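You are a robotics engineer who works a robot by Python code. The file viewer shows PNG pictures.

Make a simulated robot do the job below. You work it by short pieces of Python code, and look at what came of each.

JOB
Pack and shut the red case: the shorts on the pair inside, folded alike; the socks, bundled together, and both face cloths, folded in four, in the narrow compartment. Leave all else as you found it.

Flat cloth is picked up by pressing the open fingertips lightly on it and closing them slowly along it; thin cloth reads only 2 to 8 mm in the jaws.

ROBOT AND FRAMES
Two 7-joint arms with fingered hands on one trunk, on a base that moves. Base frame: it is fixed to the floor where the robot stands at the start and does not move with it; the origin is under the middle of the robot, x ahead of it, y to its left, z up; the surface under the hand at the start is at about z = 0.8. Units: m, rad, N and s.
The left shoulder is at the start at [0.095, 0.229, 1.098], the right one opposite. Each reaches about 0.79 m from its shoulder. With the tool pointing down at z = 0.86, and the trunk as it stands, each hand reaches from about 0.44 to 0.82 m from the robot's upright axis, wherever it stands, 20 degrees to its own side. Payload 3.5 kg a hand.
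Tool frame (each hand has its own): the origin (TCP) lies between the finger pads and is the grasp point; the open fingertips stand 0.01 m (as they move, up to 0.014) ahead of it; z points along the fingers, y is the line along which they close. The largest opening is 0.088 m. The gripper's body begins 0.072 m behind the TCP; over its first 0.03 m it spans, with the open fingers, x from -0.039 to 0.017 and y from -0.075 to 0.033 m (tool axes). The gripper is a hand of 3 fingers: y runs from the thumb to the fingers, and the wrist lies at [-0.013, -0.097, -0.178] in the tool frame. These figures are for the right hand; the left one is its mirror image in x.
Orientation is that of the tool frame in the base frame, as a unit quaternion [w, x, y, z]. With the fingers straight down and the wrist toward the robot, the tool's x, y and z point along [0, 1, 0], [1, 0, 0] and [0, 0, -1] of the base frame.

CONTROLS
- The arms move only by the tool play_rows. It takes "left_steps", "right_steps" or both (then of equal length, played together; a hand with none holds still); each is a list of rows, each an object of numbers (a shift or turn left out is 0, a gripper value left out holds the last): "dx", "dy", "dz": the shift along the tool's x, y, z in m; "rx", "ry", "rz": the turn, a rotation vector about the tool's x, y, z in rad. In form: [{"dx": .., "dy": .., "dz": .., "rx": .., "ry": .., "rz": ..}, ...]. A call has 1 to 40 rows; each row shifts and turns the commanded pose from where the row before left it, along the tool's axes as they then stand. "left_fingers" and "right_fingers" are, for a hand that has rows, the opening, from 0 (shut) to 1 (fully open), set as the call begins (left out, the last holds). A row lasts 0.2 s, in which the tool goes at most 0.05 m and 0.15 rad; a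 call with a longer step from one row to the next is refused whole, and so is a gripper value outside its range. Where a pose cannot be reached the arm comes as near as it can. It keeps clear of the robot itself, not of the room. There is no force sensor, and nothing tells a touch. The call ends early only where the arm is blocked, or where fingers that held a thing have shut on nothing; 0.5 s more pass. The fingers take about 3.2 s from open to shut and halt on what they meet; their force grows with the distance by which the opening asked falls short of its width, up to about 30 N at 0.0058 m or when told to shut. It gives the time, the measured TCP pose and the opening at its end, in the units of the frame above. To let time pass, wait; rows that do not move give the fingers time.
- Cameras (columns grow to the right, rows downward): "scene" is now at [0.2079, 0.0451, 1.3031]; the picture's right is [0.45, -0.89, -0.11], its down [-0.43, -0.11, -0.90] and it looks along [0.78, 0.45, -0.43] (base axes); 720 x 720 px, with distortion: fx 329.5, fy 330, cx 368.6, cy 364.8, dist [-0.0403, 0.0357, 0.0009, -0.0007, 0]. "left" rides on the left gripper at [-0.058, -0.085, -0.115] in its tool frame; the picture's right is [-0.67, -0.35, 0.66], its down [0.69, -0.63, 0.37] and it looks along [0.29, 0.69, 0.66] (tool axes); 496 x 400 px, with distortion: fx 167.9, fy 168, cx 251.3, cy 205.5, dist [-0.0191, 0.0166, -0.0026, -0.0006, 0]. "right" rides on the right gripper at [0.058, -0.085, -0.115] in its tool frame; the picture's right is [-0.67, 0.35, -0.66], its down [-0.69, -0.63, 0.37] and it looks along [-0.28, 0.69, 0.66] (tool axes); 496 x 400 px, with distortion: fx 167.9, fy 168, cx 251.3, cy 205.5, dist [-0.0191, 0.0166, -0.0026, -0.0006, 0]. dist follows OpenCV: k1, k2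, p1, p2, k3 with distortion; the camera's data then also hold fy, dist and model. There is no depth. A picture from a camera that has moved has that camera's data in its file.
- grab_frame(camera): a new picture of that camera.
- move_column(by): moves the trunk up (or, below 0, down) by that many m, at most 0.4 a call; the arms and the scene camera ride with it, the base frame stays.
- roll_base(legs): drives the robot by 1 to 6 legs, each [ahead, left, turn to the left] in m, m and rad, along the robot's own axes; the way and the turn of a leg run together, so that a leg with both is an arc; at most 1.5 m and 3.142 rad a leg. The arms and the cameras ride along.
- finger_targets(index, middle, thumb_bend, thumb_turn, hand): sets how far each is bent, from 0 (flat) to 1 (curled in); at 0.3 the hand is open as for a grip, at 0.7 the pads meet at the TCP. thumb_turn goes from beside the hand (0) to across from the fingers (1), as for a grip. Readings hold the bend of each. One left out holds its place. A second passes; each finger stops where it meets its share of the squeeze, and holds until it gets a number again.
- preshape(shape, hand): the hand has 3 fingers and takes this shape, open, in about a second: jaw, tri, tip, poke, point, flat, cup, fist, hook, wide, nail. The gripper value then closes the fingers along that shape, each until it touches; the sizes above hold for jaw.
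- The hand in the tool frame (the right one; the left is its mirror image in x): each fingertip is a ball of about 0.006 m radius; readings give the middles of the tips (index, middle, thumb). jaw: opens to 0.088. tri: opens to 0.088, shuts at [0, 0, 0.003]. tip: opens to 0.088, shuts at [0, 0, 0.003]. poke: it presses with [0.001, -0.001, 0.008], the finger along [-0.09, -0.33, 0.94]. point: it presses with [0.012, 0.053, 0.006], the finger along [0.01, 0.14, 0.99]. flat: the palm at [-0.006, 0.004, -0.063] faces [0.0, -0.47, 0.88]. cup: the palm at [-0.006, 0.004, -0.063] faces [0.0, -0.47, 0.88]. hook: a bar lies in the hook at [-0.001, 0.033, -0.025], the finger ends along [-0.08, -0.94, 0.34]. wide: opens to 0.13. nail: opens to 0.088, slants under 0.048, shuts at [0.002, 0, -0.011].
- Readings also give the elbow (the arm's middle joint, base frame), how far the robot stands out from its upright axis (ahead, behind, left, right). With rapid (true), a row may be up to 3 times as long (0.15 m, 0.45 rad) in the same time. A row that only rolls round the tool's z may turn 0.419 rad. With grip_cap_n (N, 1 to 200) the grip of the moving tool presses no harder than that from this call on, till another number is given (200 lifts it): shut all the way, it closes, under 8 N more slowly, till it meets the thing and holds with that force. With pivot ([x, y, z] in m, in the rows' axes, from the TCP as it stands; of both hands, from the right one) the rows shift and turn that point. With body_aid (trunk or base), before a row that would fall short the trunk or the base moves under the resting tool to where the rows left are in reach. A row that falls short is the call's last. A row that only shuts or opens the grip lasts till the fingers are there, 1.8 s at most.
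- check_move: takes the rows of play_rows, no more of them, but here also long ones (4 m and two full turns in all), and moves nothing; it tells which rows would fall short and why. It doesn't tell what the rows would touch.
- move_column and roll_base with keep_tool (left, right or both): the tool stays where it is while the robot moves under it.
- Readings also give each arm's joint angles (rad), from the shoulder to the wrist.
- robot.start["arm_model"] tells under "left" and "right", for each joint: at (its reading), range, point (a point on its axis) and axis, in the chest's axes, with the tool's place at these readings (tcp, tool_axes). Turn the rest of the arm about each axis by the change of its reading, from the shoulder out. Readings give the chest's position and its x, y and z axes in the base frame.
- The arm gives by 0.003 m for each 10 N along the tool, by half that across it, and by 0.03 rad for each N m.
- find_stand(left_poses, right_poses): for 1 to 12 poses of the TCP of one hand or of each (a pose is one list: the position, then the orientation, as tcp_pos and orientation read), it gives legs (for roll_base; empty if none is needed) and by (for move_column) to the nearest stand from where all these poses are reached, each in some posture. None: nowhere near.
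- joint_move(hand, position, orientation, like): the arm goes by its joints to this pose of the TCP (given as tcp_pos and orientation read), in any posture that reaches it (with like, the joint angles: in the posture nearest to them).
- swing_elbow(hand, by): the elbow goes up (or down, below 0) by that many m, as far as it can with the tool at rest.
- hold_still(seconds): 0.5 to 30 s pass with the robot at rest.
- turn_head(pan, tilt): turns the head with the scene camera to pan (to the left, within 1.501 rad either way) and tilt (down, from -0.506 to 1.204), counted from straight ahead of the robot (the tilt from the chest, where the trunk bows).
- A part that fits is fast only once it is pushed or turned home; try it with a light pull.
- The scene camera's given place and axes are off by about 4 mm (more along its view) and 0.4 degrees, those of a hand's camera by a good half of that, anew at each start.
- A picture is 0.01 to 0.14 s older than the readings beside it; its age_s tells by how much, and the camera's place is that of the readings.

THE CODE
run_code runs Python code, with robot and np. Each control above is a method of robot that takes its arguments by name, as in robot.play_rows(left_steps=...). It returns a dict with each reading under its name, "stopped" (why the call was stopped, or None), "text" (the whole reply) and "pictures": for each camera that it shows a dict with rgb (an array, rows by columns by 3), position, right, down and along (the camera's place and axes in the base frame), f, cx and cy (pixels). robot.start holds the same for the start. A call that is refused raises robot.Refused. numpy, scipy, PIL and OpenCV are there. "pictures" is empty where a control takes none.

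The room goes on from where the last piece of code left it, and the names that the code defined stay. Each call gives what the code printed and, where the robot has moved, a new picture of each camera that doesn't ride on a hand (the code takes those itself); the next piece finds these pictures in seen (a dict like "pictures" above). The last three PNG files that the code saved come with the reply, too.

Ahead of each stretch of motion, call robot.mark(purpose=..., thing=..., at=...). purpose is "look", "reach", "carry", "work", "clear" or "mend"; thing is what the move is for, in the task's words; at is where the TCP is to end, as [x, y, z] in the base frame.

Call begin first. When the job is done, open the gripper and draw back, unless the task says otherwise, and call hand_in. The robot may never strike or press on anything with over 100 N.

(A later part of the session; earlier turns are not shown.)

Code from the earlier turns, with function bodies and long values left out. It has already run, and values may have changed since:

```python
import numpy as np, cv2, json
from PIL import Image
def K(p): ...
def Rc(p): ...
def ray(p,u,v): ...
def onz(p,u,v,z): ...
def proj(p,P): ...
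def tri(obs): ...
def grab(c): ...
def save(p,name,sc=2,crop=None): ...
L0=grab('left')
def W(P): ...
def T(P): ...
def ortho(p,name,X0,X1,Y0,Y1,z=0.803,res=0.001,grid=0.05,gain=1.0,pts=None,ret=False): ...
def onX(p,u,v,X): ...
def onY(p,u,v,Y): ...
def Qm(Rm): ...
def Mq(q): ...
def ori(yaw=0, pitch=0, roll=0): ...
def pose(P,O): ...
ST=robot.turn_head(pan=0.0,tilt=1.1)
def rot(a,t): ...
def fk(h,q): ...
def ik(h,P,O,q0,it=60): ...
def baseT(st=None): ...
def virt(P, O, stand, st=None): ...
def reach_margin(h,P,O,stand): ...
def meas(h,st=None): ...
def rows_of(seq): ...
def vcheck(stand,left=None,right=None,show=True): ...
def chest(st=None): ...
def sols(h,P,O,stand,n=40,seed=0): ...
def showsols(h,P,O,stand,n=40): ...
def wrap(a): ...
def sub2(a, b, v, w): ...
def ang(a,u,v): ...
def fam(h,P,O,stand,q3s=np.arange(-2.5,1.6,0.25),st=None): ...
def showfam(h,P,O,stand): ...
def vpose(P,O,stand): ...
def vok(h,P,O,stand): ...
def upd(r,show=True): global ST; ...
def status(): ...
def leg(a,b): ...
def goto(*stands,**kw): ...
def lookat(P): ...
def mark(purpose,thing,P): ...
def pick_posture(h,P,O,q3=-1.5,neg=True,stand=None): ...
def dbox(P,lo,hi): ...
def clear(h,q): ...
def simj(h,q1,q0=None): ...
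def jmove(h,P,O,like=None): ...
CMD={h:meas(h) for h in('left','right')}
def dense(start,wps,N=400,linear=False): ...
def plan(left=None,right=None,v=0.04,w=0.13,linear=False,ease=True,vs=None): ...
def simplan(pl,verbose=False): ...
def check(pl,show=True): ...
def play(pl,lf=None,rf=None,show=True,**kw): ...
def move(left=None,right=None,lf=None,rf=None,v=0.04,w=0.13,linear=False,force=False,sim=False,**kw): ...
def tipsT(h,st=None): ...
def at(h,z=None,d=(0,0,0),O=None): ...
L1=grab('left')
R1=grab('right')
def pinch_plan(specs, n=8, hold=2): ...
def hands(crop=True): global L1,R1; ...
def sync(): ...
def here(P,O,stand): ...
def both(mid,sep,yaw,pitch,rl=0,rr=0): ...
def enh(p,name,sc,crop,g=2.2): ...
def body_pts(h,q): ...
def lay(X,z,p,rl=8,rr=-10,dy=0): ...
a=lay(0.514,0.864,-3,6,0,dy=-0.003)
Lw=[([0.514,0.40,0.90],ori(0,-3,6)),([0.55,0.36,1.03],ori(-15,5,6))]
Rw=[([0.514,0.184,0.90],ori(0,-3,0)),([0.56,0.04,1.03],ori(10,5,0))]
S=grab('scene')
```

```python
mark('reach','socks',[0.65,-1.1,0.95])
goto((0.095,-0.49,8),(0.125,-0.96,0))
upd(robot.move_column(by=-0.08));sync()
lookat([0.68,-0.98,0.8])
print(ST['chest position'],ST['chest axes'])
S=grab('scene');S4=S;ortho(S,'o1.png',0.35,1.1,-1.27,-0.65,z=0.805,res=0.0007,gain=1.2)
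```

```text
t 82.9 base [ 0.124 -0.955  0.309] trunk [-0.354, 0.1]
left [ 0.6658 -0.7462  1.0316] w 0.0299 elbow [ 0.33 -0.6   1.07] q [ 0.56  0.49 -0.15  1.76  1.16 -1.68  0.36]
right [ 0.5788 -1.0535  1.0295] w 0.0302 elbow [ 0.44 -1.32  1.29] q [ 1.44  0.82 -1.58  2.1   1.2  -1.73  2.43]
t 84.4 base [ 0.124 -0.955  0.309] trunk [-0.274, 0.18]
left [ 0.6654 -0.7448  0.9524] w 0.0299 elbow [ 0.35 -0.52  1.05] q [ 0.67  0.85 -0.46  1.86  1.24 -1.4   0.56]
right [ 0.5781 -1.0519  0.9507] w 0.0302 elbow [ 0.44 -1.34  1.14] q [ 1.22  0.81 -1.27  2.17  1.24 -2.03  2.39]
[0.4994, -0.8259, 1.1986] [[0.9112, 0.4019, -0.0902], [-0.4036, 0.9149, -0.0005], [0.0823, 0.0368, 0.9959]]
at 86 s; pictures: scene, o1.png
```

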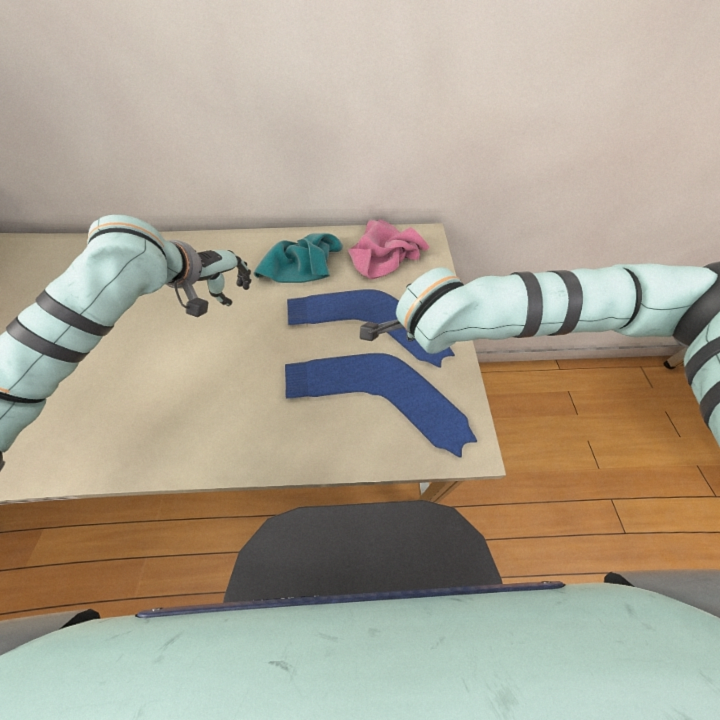

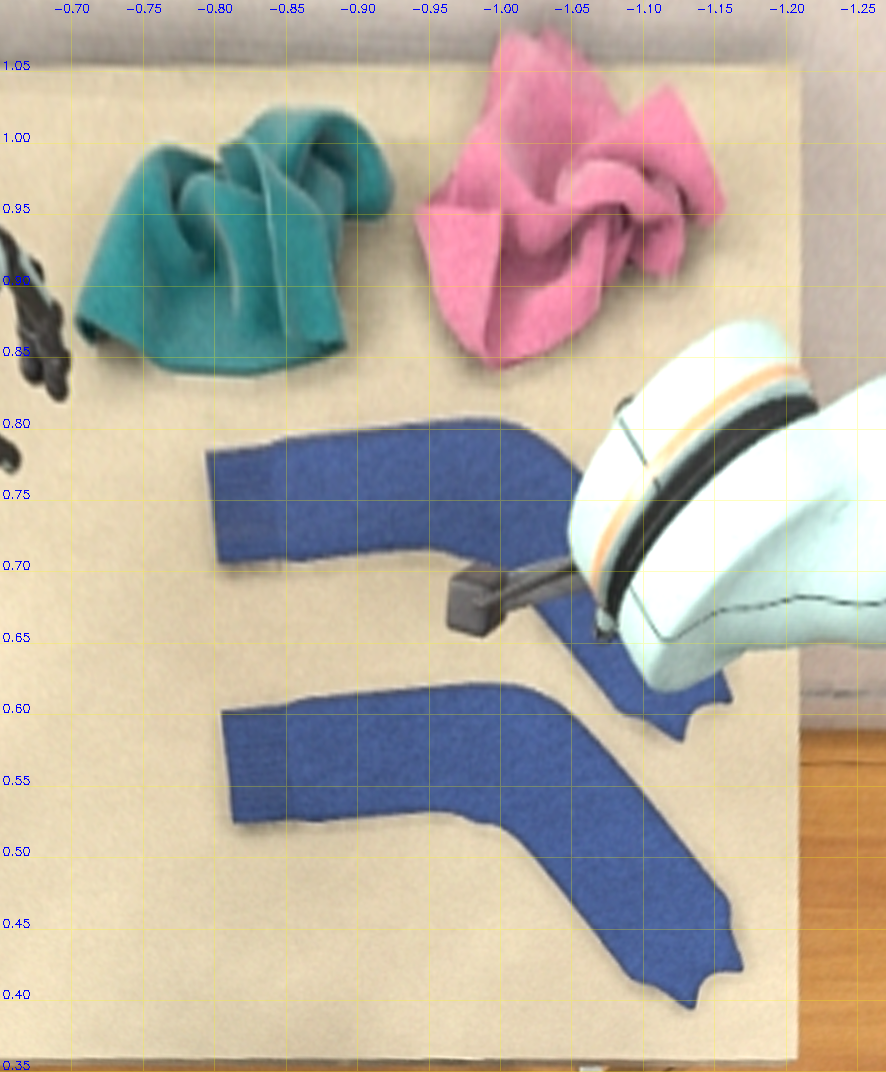

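```python
mark('reach','socks',[0.636,-1.11,0.81])
OL=ori(-78,1.5,18);OR=ori(40,1)
Lw=[([0.745,-0.835,0.87],ori(-72,1.5,16)),([0.746,-0.838,0.83],OL),([0.746,-0.838,0.8105],OL)]
Rw=[([0.632,-1.107,0.87],ori(35,1)),([0.636,-1.11,0.83],OR),([0.636,-1.11,0.8105],OR)]
move(Lw[:2],Rw[:2],0.036,0.036,sim=True)
hands(False)
print(tipsT('left'),tipsT('right'))
ortho(L1,'o1.png',0.62,0.87,-1.0,-0.72,z=0.805,res=0.0005,pts=tipsT('left'))
ortho(R1,'o2.png',0.52,0.8,-1.22,-0.95,z=0.805,res=0.0005,pts=tipsT('right'))
```

```text
left rows 8 clear {'lid': 0.578, 'case': 0.414, 'wall': 0.302, 'tab': 0.103} err 0.0001 q [ 0.91  0.44 -0.61  0.99  1.54 -1.09 -0.89]
right rows 8 clear {'lid': 0.944, 'case': 0.898, 'wall': 0.389, 'tab': 0.107} err 0.0001 q [ 1.1   0.98 -1.43  1.69  1.09 -0.63  0.71]
left [ 0.7464 -0.8382  0.8288] err mm [ 0.4 -0.2 -1.2] rot 0.004 w 0.0347 elb [ 0.41 -0.64  1.03] q [ 0.9   0.45 -0.61  1.02  1.52 -1.09 -0.87]
right [ 0.6372 -1.1115  0.829 ] err mm [ 1.2 -1.5 -1. ] rot 0.005 w 0.0351 elb [ 0.4  -1.39  1.13] q [ 1.08  0.99 -1.41  1.7   1.08 -0.63  0.71]
[[ 0.7477 -0.8625  0.8245]
 [ 0.761  -0.8592  0.8295]
 [ 0.7418 -0.8126  0.8263]] [[ 0.6528 -1.093   0.8254]
 [ 0.6608 -1.1025  0.8251]
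 [ 0.6176 -1.1279  0.8269]]
at 88 s; pictures: scene, hands.png, o1.png, o2.png
```

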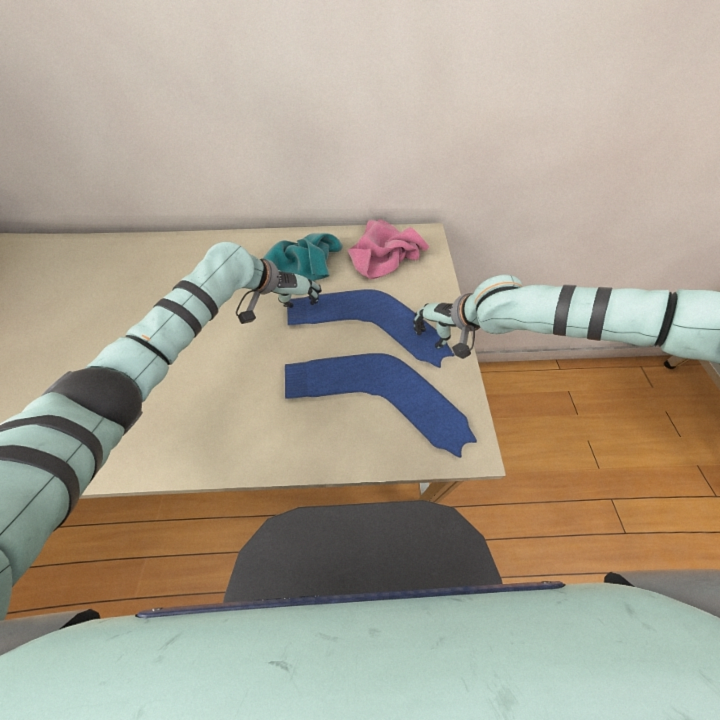

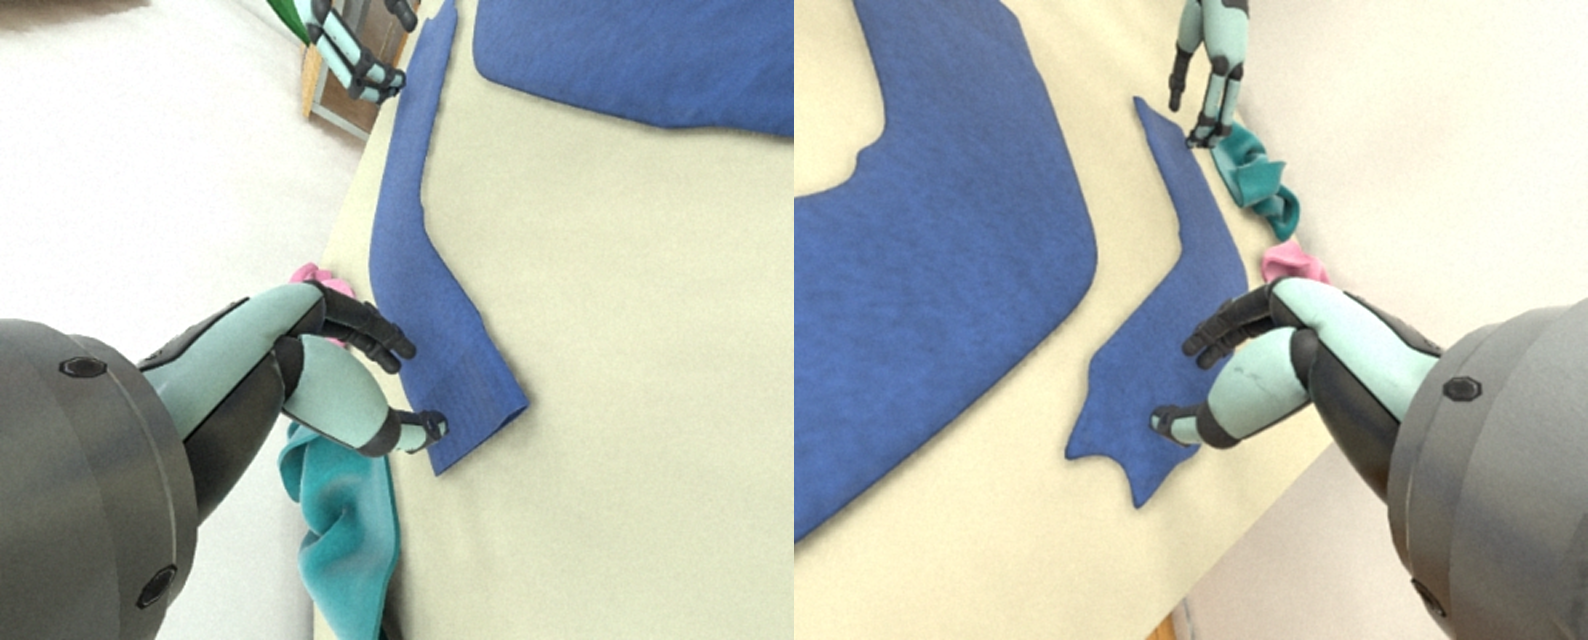

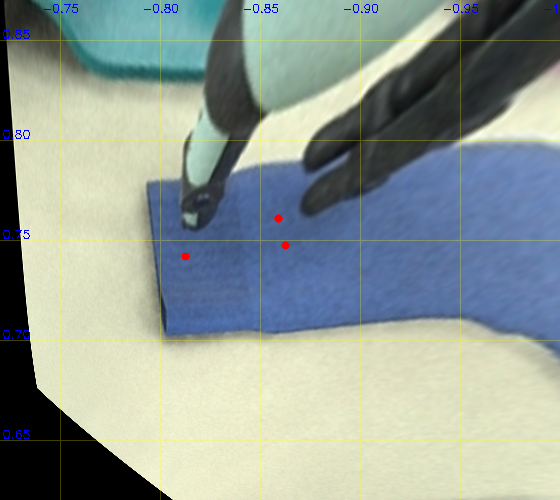

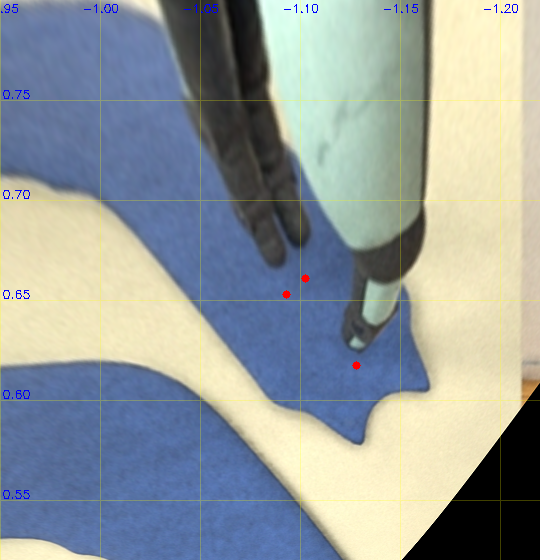

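```python
def ydir(h): v=CMD[h][1][:,1].copy();v[2]=0;return v/np.linalg.norm(v)
move([at('left',0.8112,(-0.003,0,0),ori(-78,1.5,14))],[at('right',0.811)],v=0.012)
pl=pinch_plan({h:at(h,0.8105,ydir(h)*0.019) for h in CMD},n=6,hold=2);play(pl,0,0)
print(ST['left_fingertips'],ST['right_fingertips'])
G={h:CMD[h] for h in CMD}
mark('carry','socks',[0.47,-1.11,0.825])
move([at('left',0.90,(-0.03,0,0))],[at('right',0.90,(-0.03,0,0))],v=0.03)
hands(False)
```

```text
left [ 0.7434 -0.8382  0.8114] err mm [ 0.4 -0.2  0.2] rot 0.006 w 0.0347 elb [ 0.42 -0.66  1.03] q [ 0.93  0.41 -0.6   0.89  1.59 -1.12 -0.93]
right [ 0.6368 -1.1103  0.8116] err mm [ 0.8 -0.3  0.6] rot 0.005 w 0.0355 elb [ 0.4  -1.38  1.12] q [ 1.07  0.96 -1.44  1.65  1.04 -0.59  0.71]
left [ 0.7475 -0.8573  0.8114] err mm [ 0.5 -0.7  0.9] rot 0.006 w 0.0 elb [ 0.43 -0.67  1.04] q [ 0.96  0.36 -0.61  0.84  1.57 -1.1  -0.93]
right [ 0.652  -1.0982  0.8117] err mm [ 1.5 -0.4  1.2] rot 0.007 w 0.0 elb [ 0.41 -1.37  1.12] q [ 1.1   0.9  -1.45  1.58  1.09 -0.59  0.67]
[[-0.0061, 0.0014, 0.003], [0.0081, 0.0, 0.0031], [0.0011, -0.0098, 0.004]] [[0.0041, -0.0003, 0.0025], [-0.0094, -0.0004, 0.0026], [0.0009, -0.0075, 0.0024]]
left [ 0.717  -0.8567  0.8993] err mm [ 0.1 -0.1 -0.7] rot 0.007 w 0.0 elb [ 0.42 -0.62  1.05] q [ 0.93  0.55 -0.63  1.31  1.57 -1.28 -0.51]
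right [ 0.6216 -1.0988  0.8996] err mm [ 1.  -1.  -0.4] rot 0.007 w 0.0 elb [ 0.4  -1.4   1.17] q [ 1.2   1.09 -1.39  1.9   1.17 -0.78  0.84]
at 93 s; pictures: scene, hands.png
```

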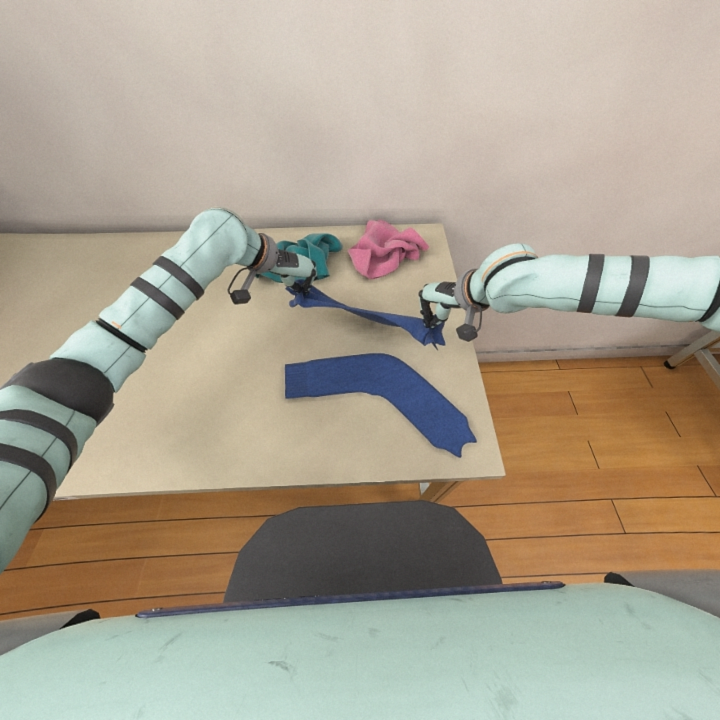

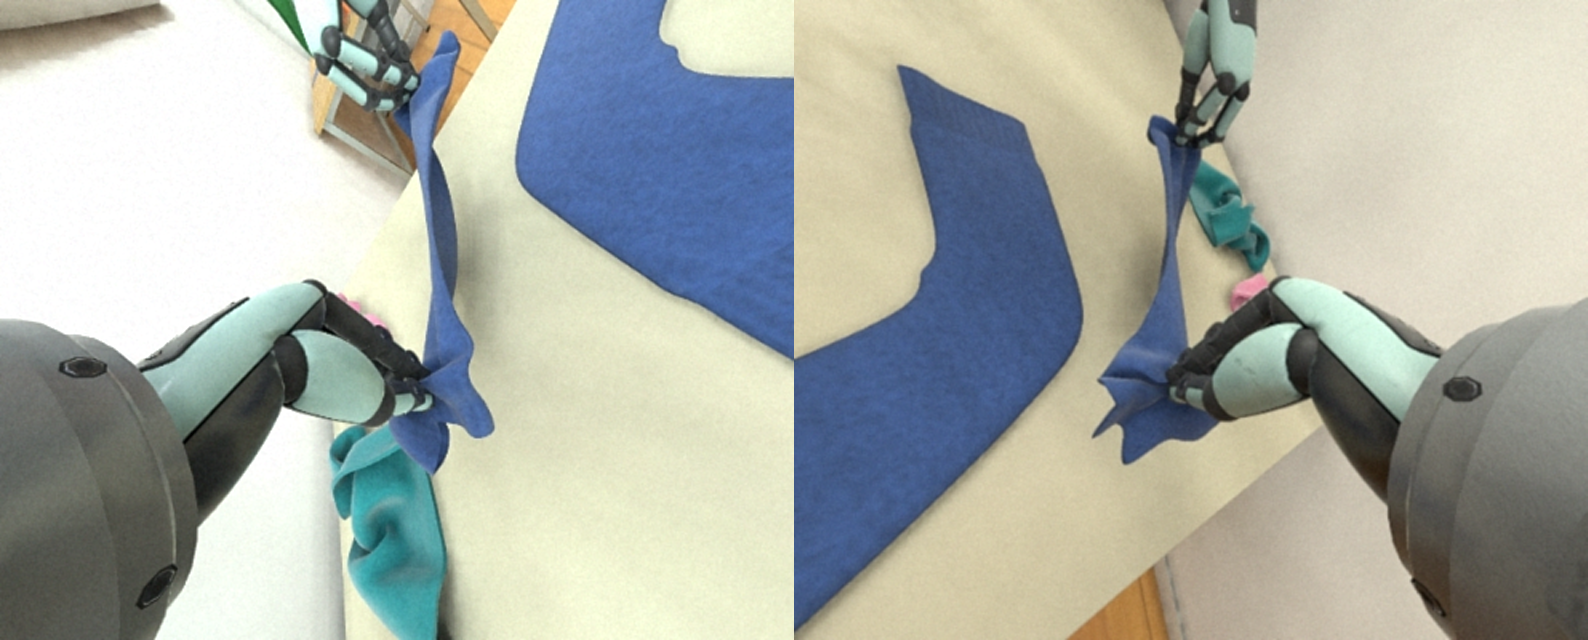

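```python
nrm=np.array([0.929,-0.37,0]);off=np.array([-0.183,-0.010,0])
def wps(h): 
    P=G[h][0]+off;O=G[h][1]
    return [(P+nrm*0.085+[0,0,0.105],O),(P+nrm*0.06+[0,0,0.08],O),(P+nrm*0.018+[0,0,0.035],O),(P+[0,0,0.011],O)]
move(wps('left'),wps('right'),v=0.025,sim=True)
hands(False)
S=grab('scene');ortho(S,'o1.png',0.35,0.75,-1.27,-0.7,z=0.808,res=0.0006,gain=1.2)
```

```text
left rows 10 clear {'lid': 0.602, 'case': 0.437, 'wall': 0.342, 'tab': 0.096} err 0.0001 q [ 0.53  0.66 -0.73  1.85  1.23 -1.15 -0.26]
right rows 10 clear {'lid': 1.0, 'case': 0.984, 'wall': 0.416, 'tab': 0.098} err 0.0002 q [ 0.77  1.15 -1.37  2.27  0.57 -0.95  1.24]
left [ 0.5641 -0.8673  0.8206] err mm [ 0.1 -0.7 -0.9] rot 0.004 w 0.0 elb [ 0.32 -0.56  0.99] q [ 0.54  0.67 -0.74  1.85  1.23 -1.14 -0.25]
right [ 0.4686 -1.1085  0.82  ] err mm [ 1.1 -0.7 -1.5] rot 0.005 w 0.0 elb [ 0.32 -1.44  1.1 ] q [ 0.75  1.16 -1.36  2.27  0.55 -0.93  1.23]
at 96 s; pictures: scene, hands.png, o1.png
```

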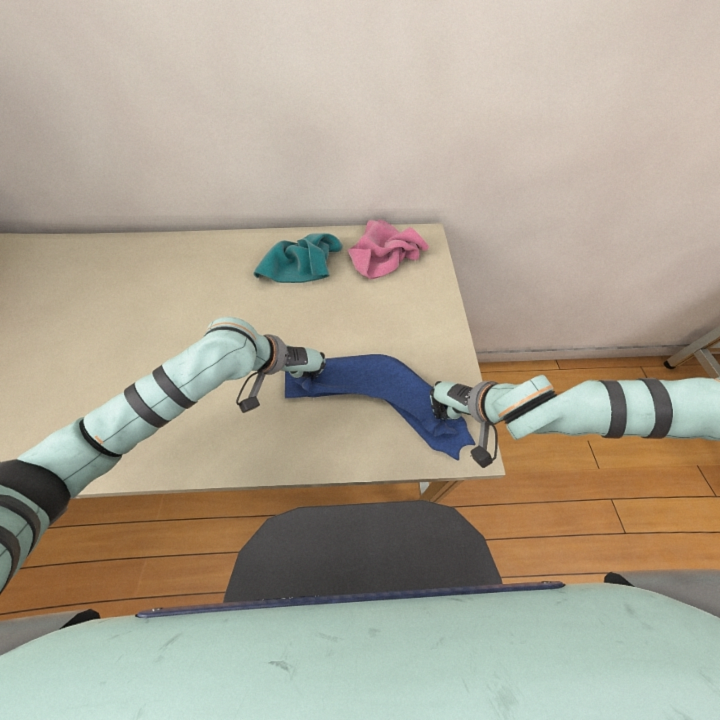

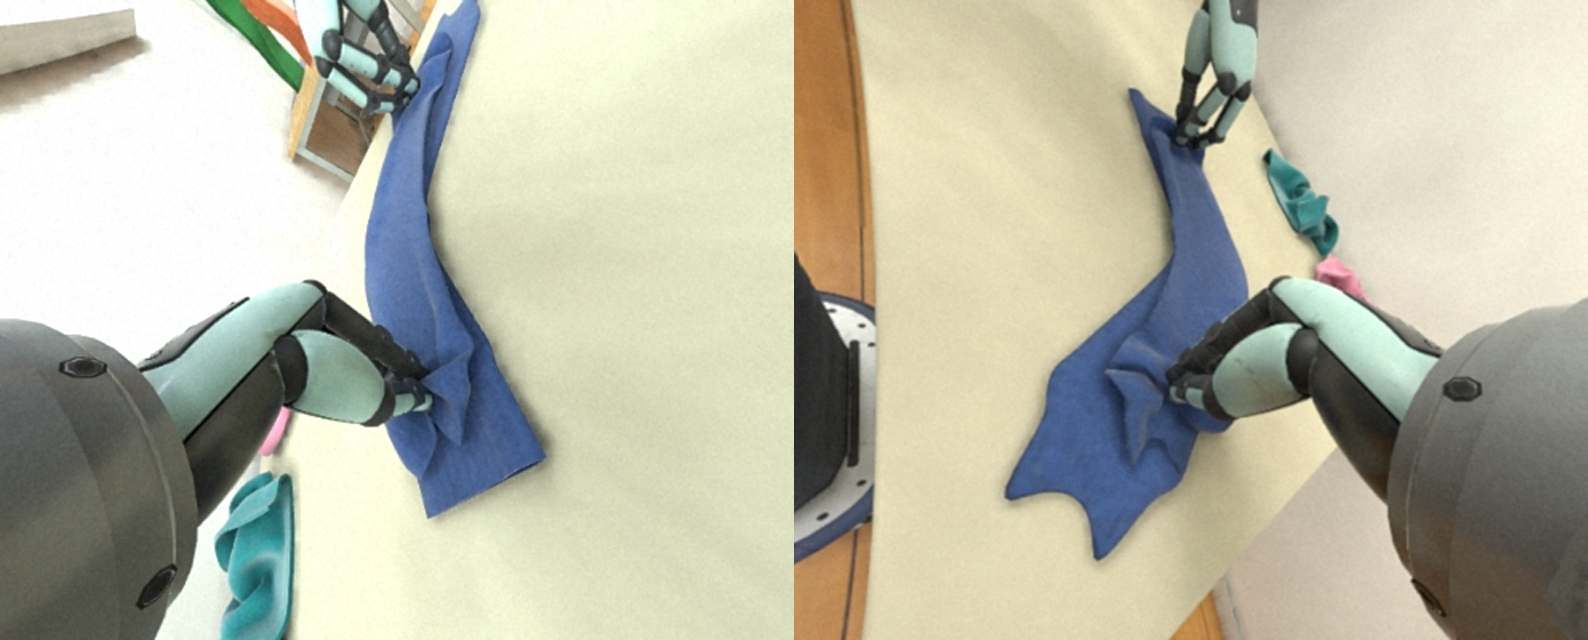

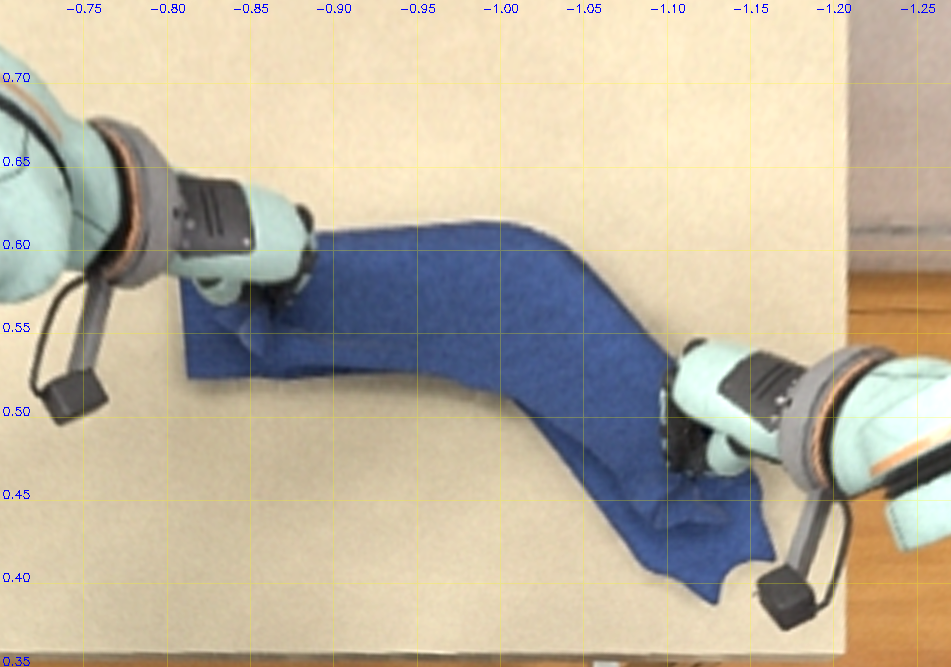

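```python
mark('clear','socks',[0.45,-1.125,0.85])
pl=pinch_plan({h:at(h,0.818,-ydir(h)*0.02) for h in CMD},n=6,hold=1);play(pl,0.04,0.04)
move([at('left',0.87)],[at('right',0.85)],v=0.03)
hands(False)
S=grab('scene');ortho(S,'o1.png',0.35,0.75,-1.27,-0.7,z=0.808,res=0.0006,gain=1.2)
```

```text
left [ 0.5599 -0.8471  0.817 ] err mm [ 0.1 -0.1 -1. ] rot 0.005 w 0.0394 elb [ 0.31 -0.55  0.99] q [ 0.5   0.71 -0.71  1.87  1.26 -1.13 -0.3 ]
right [ 0.453  -1.1212  0.8163] err mm [ 0.8 -0.6 -1.7] rot 0.007 w 0.0403 elb [ 0.31 -1.45  1.1 ] q [ 0.7   1.2  -1.35  2.31  0.49 -0.91  1.23]
left [ 0.5596 -0.8477  0.8694] err mm [-0.2 -0.7 -0.6] rot 0.004 w 0.0394 elb [ 0.32 -0.54  1.01] q [ 0.57  0.78 -0.69  1.98  1.34 -1.23 -0.16]
right [ 0.4535 -1.1214  0.8488] err mm [ 1.3 -0.7 -1.2] rot 0.005 w 0.0403 elb [ 0.31 -1.46  1.12] q [ 0.75  1.26 -1.33  2.39  0.59 -0.96  1.24]
at 98 s; pictures: scene, hands.png, o1.png
```

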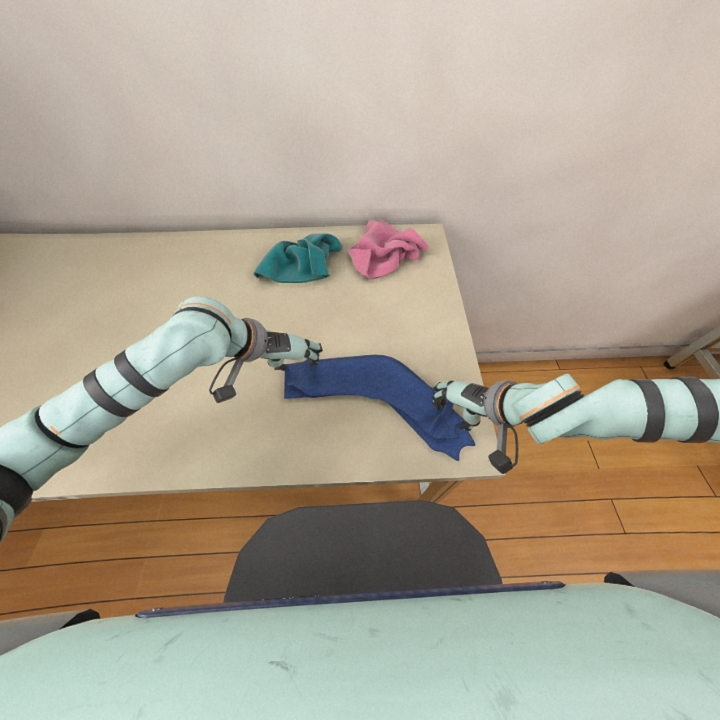

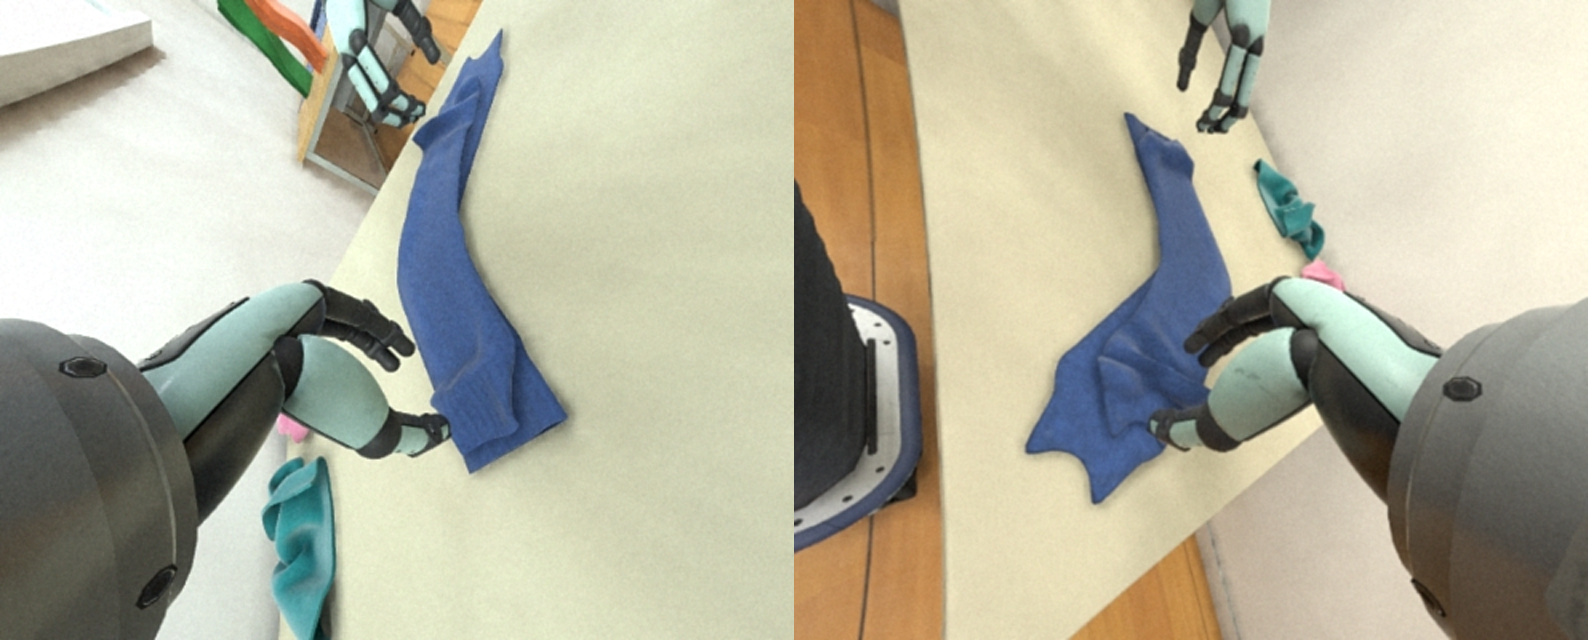

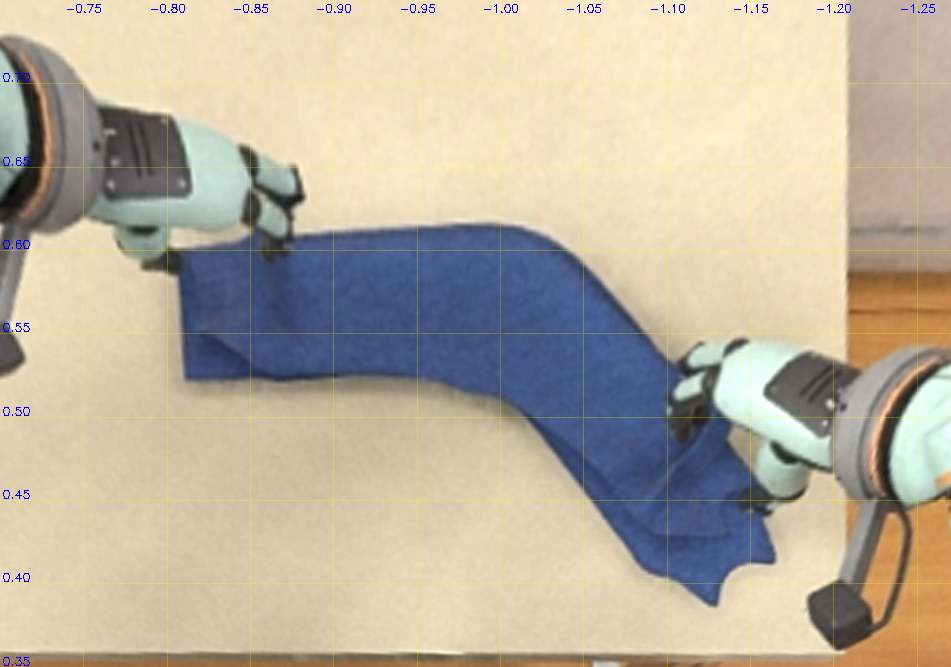

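```python
mark('work','socks',[0.535,-1.033,0.835])
move(None,[([0.449,-1.118,0.835],ori(40,1)),([0.449,-1.118,0.8125],ori(40,1))],rf=0.05,v=0.015)
pl=pinch_plan({'right':at('right',0.812,ydir('right')*0.026)},n=9,hold=2);play(pl,rf=0)
print(ST['right_fingertips'])
move(None,[([0.478,-1.091,0.845],ori(40,-3)),([0.50,-1.068,0.868],ori(40,-8))],v=0.02)
hands(False)
```

```text
right [ 0.4497 -1.1188  0.8125] err mm [ 0.7 -0.8  0. ] rot 0.007 w 0.0486 elb [ 0.31 -1.45  1.1 ] q [ 0.69  1.19 -1.37  2.3   0.47 -0.92  1.25]
right [ 0.4703 -1.101   0.8132] err mm [1.4 0.3 1.2] rot 0.007 w 0.0 elb [ 0.33 -1.43  1.09] q [ 0.75  1.12 -1.36  2.25  0.54 -0.94  1.24]
[[0.0046, 0.0021, 0.0031], [-0.0101, 0.0025, 0.0031], [0.0004, -0.0124, 0.0035]]
right [ 0.5006 -1.0687  0.867 ] err mm [ 0.6 -0.7 -1. ] rot 0.006 w 0.0 elb [ 0.39 -1.4   1.13] q [ 1.06  1.02 -1.37  2.22  1.05 -1.2   1.24]
at 103 s; pictures: scene, hands.png
```

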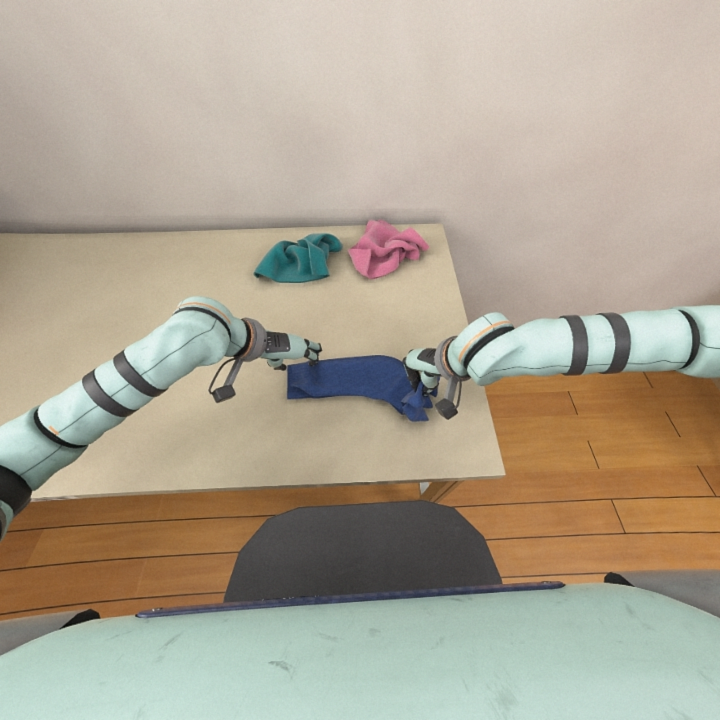

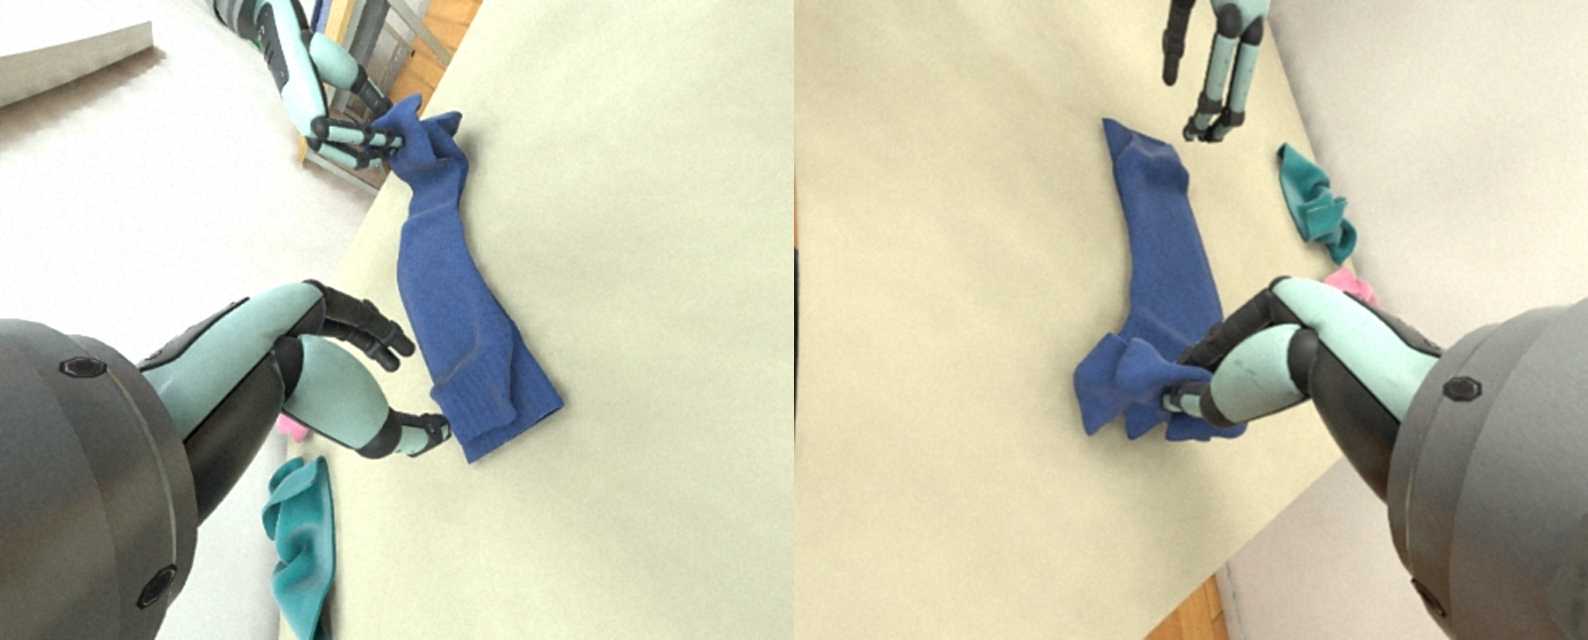

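```python
move([([0.564,-0.85,0.85],ori(-84,1.5,8)),([0.565,-0.85,0.835],ori(-86,1.5,4))],[([0.527,-1.046,0.858],ori(42,-12)),([0.545,-1.03,0.834],ori(42,-15))],lf=0.05,v=0.02)
pl={'right':[CMD['right']]*4};play(pl,rf=0.03)
move(None,[([0.555,-1.021,0.845],ori(42,-10)),([0.555,-1.05,0.91],ori(42,0)),([0.56,-1.2,0.96],ori(42,0))],v=0.035)
hands(False)
S=grab('scene');ortho(S,'o1.png',0.35,0.75,-1.27,-0.7,z=0.812,res=0.0006,gain=1.4,pts=tipsT('left'))
```

```text
left [ 0.5654 -0.8504  0.8343] err mm [ 0.4 -0.4 -0.7] rot 0.004 w 0.0482 elb [ 0.35 -0.55  1.01] q [ 0.65  0.73 -0.74  1.72  1.66 -1.26 -0.44]
right [ 0.5464 -1.0304  0.8324] err mm [ 1.4 -0.4 -1.6] rot 0.004 w 0.0 elb [ 0.44 -1.33  1.12] q [ 1.17  0.78 -1.44  1.87  1.24 -1.18  1.08]
right [ 0.5463 -1.0303  0.8326] err mm [ 1.3 -0.3 -1.4] rot 0.007 w 0.0311 elb [ 0.44 -1.33  1.12] q [ 1.17  0.78 -1.44  1.87  1.24 -1.18  1.08]
right [ 0.5606 -1.2016  0.9586] err mm [ 0.6 -1.6 -1.4] rot 0.003 w 0.031 elb [ 0.3  -1.47  1.23] q [ 1.11  1.52 -1.27  2.15  1.5  -0.72  0.47]
at 108 s; pictures: scene, hands.png, o1.png
```

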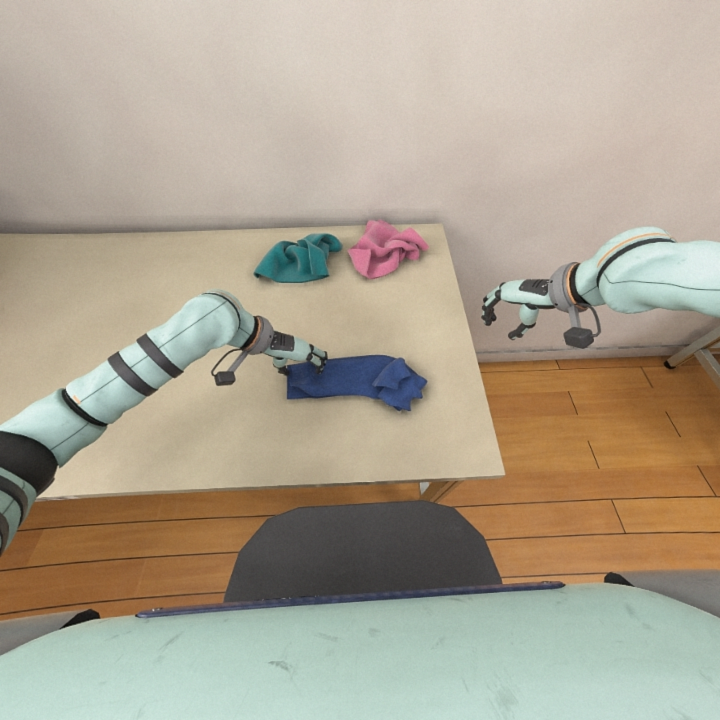

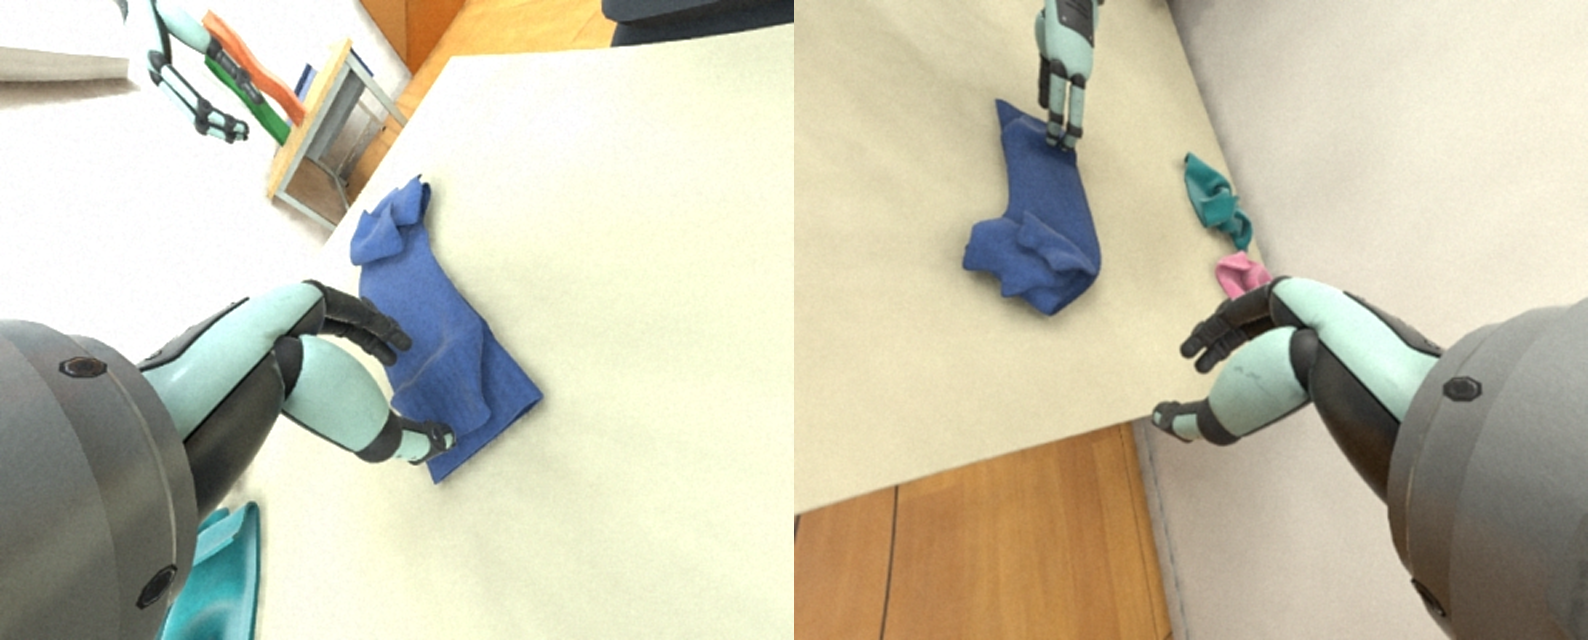

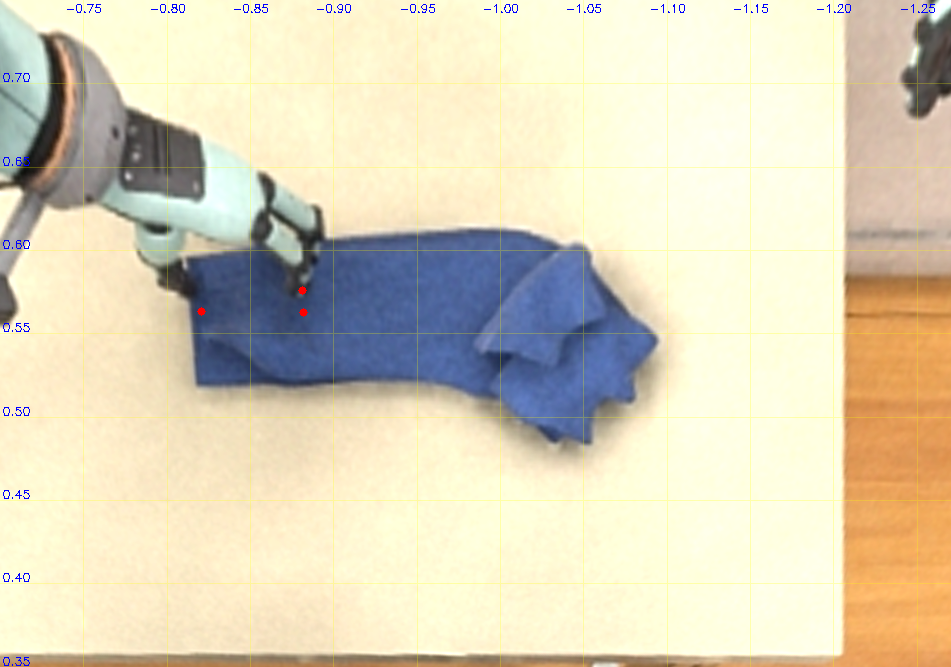

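```python
mark('work','socks',[0.495,-1.068,0.83])
move([([0.565,-0.851,0.8128],ori(-86,1.5,4))],None,lf=0.038,v=0.012)
pl=pinch_plan({'left':at('left',0.812,ydir('left')*0.02)},n=7,hold=2);play(pl,lf=0)
print(ST['left_fingertips'])
Lw=[([0.565,-0.90,0.86],ori(-90,0,4)),([0.556,-0.975,0.915],ori(-108,0,4)),([0.522,-1.035,0.885],ori(-125,0,4)),([0.498,-1.064,0.84],ori(-132,0,4))]
pl=plan(Lw,None,v=0.028);simplan(pl)
if check(pl): play(pl)
hands(False)
S=grab('scene');ortho(S,'o1.png',0.35,0.75,-1.27,-0.7,z=0.82,res=0.0006,gain=1.4,pts=tipsT('left'))
```

```text
left [ 0.5656 -0.8515  0.8126] err mm [ 0.6 -0.5 -0.2] rot 0.003 w 0.0263 elb [ 0.34 -0.56  1.  ] q [ 0.63  0.7  -0.75  1.67  1.64 -1.23 -0.5 ]
left [ 0.5666 -0.8714  0.8125] err mm [ 0.2 -0.5  0.5] rot 0.003 w 0.0054 elb [ 0.35 -0.57  1.  ] q [ 0.65  0.65 -0.78  1.66  1.6  -1.23 -0.46]
[[-0.005, 0.0081, 0.0033], [0.0071, 0.0075, 0.0031], [-0.0019, -0.0038, -0.0003]]
left rows 12 clear {'lid': 0.602, 'case': 0.443, 'wall': 0.433, 'tab': 0.104} err 0.0001 q [ 1.01  0.15 -1.    1.28  1.9  -1.57 -0.79]
['every row is in reach']
left [ 0.4989 -1.0651  0.8399] err mm [ 0.9 -1.1 -0.1] rot 0.007 w 0.0038 elb [ 0.42 -0.74  1.03] q [ 1.01  0.16 -1.01  1.3   1.89 -1.56 -0.78]
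at 115 s; pictures: scene, hands.png, o1.png
```

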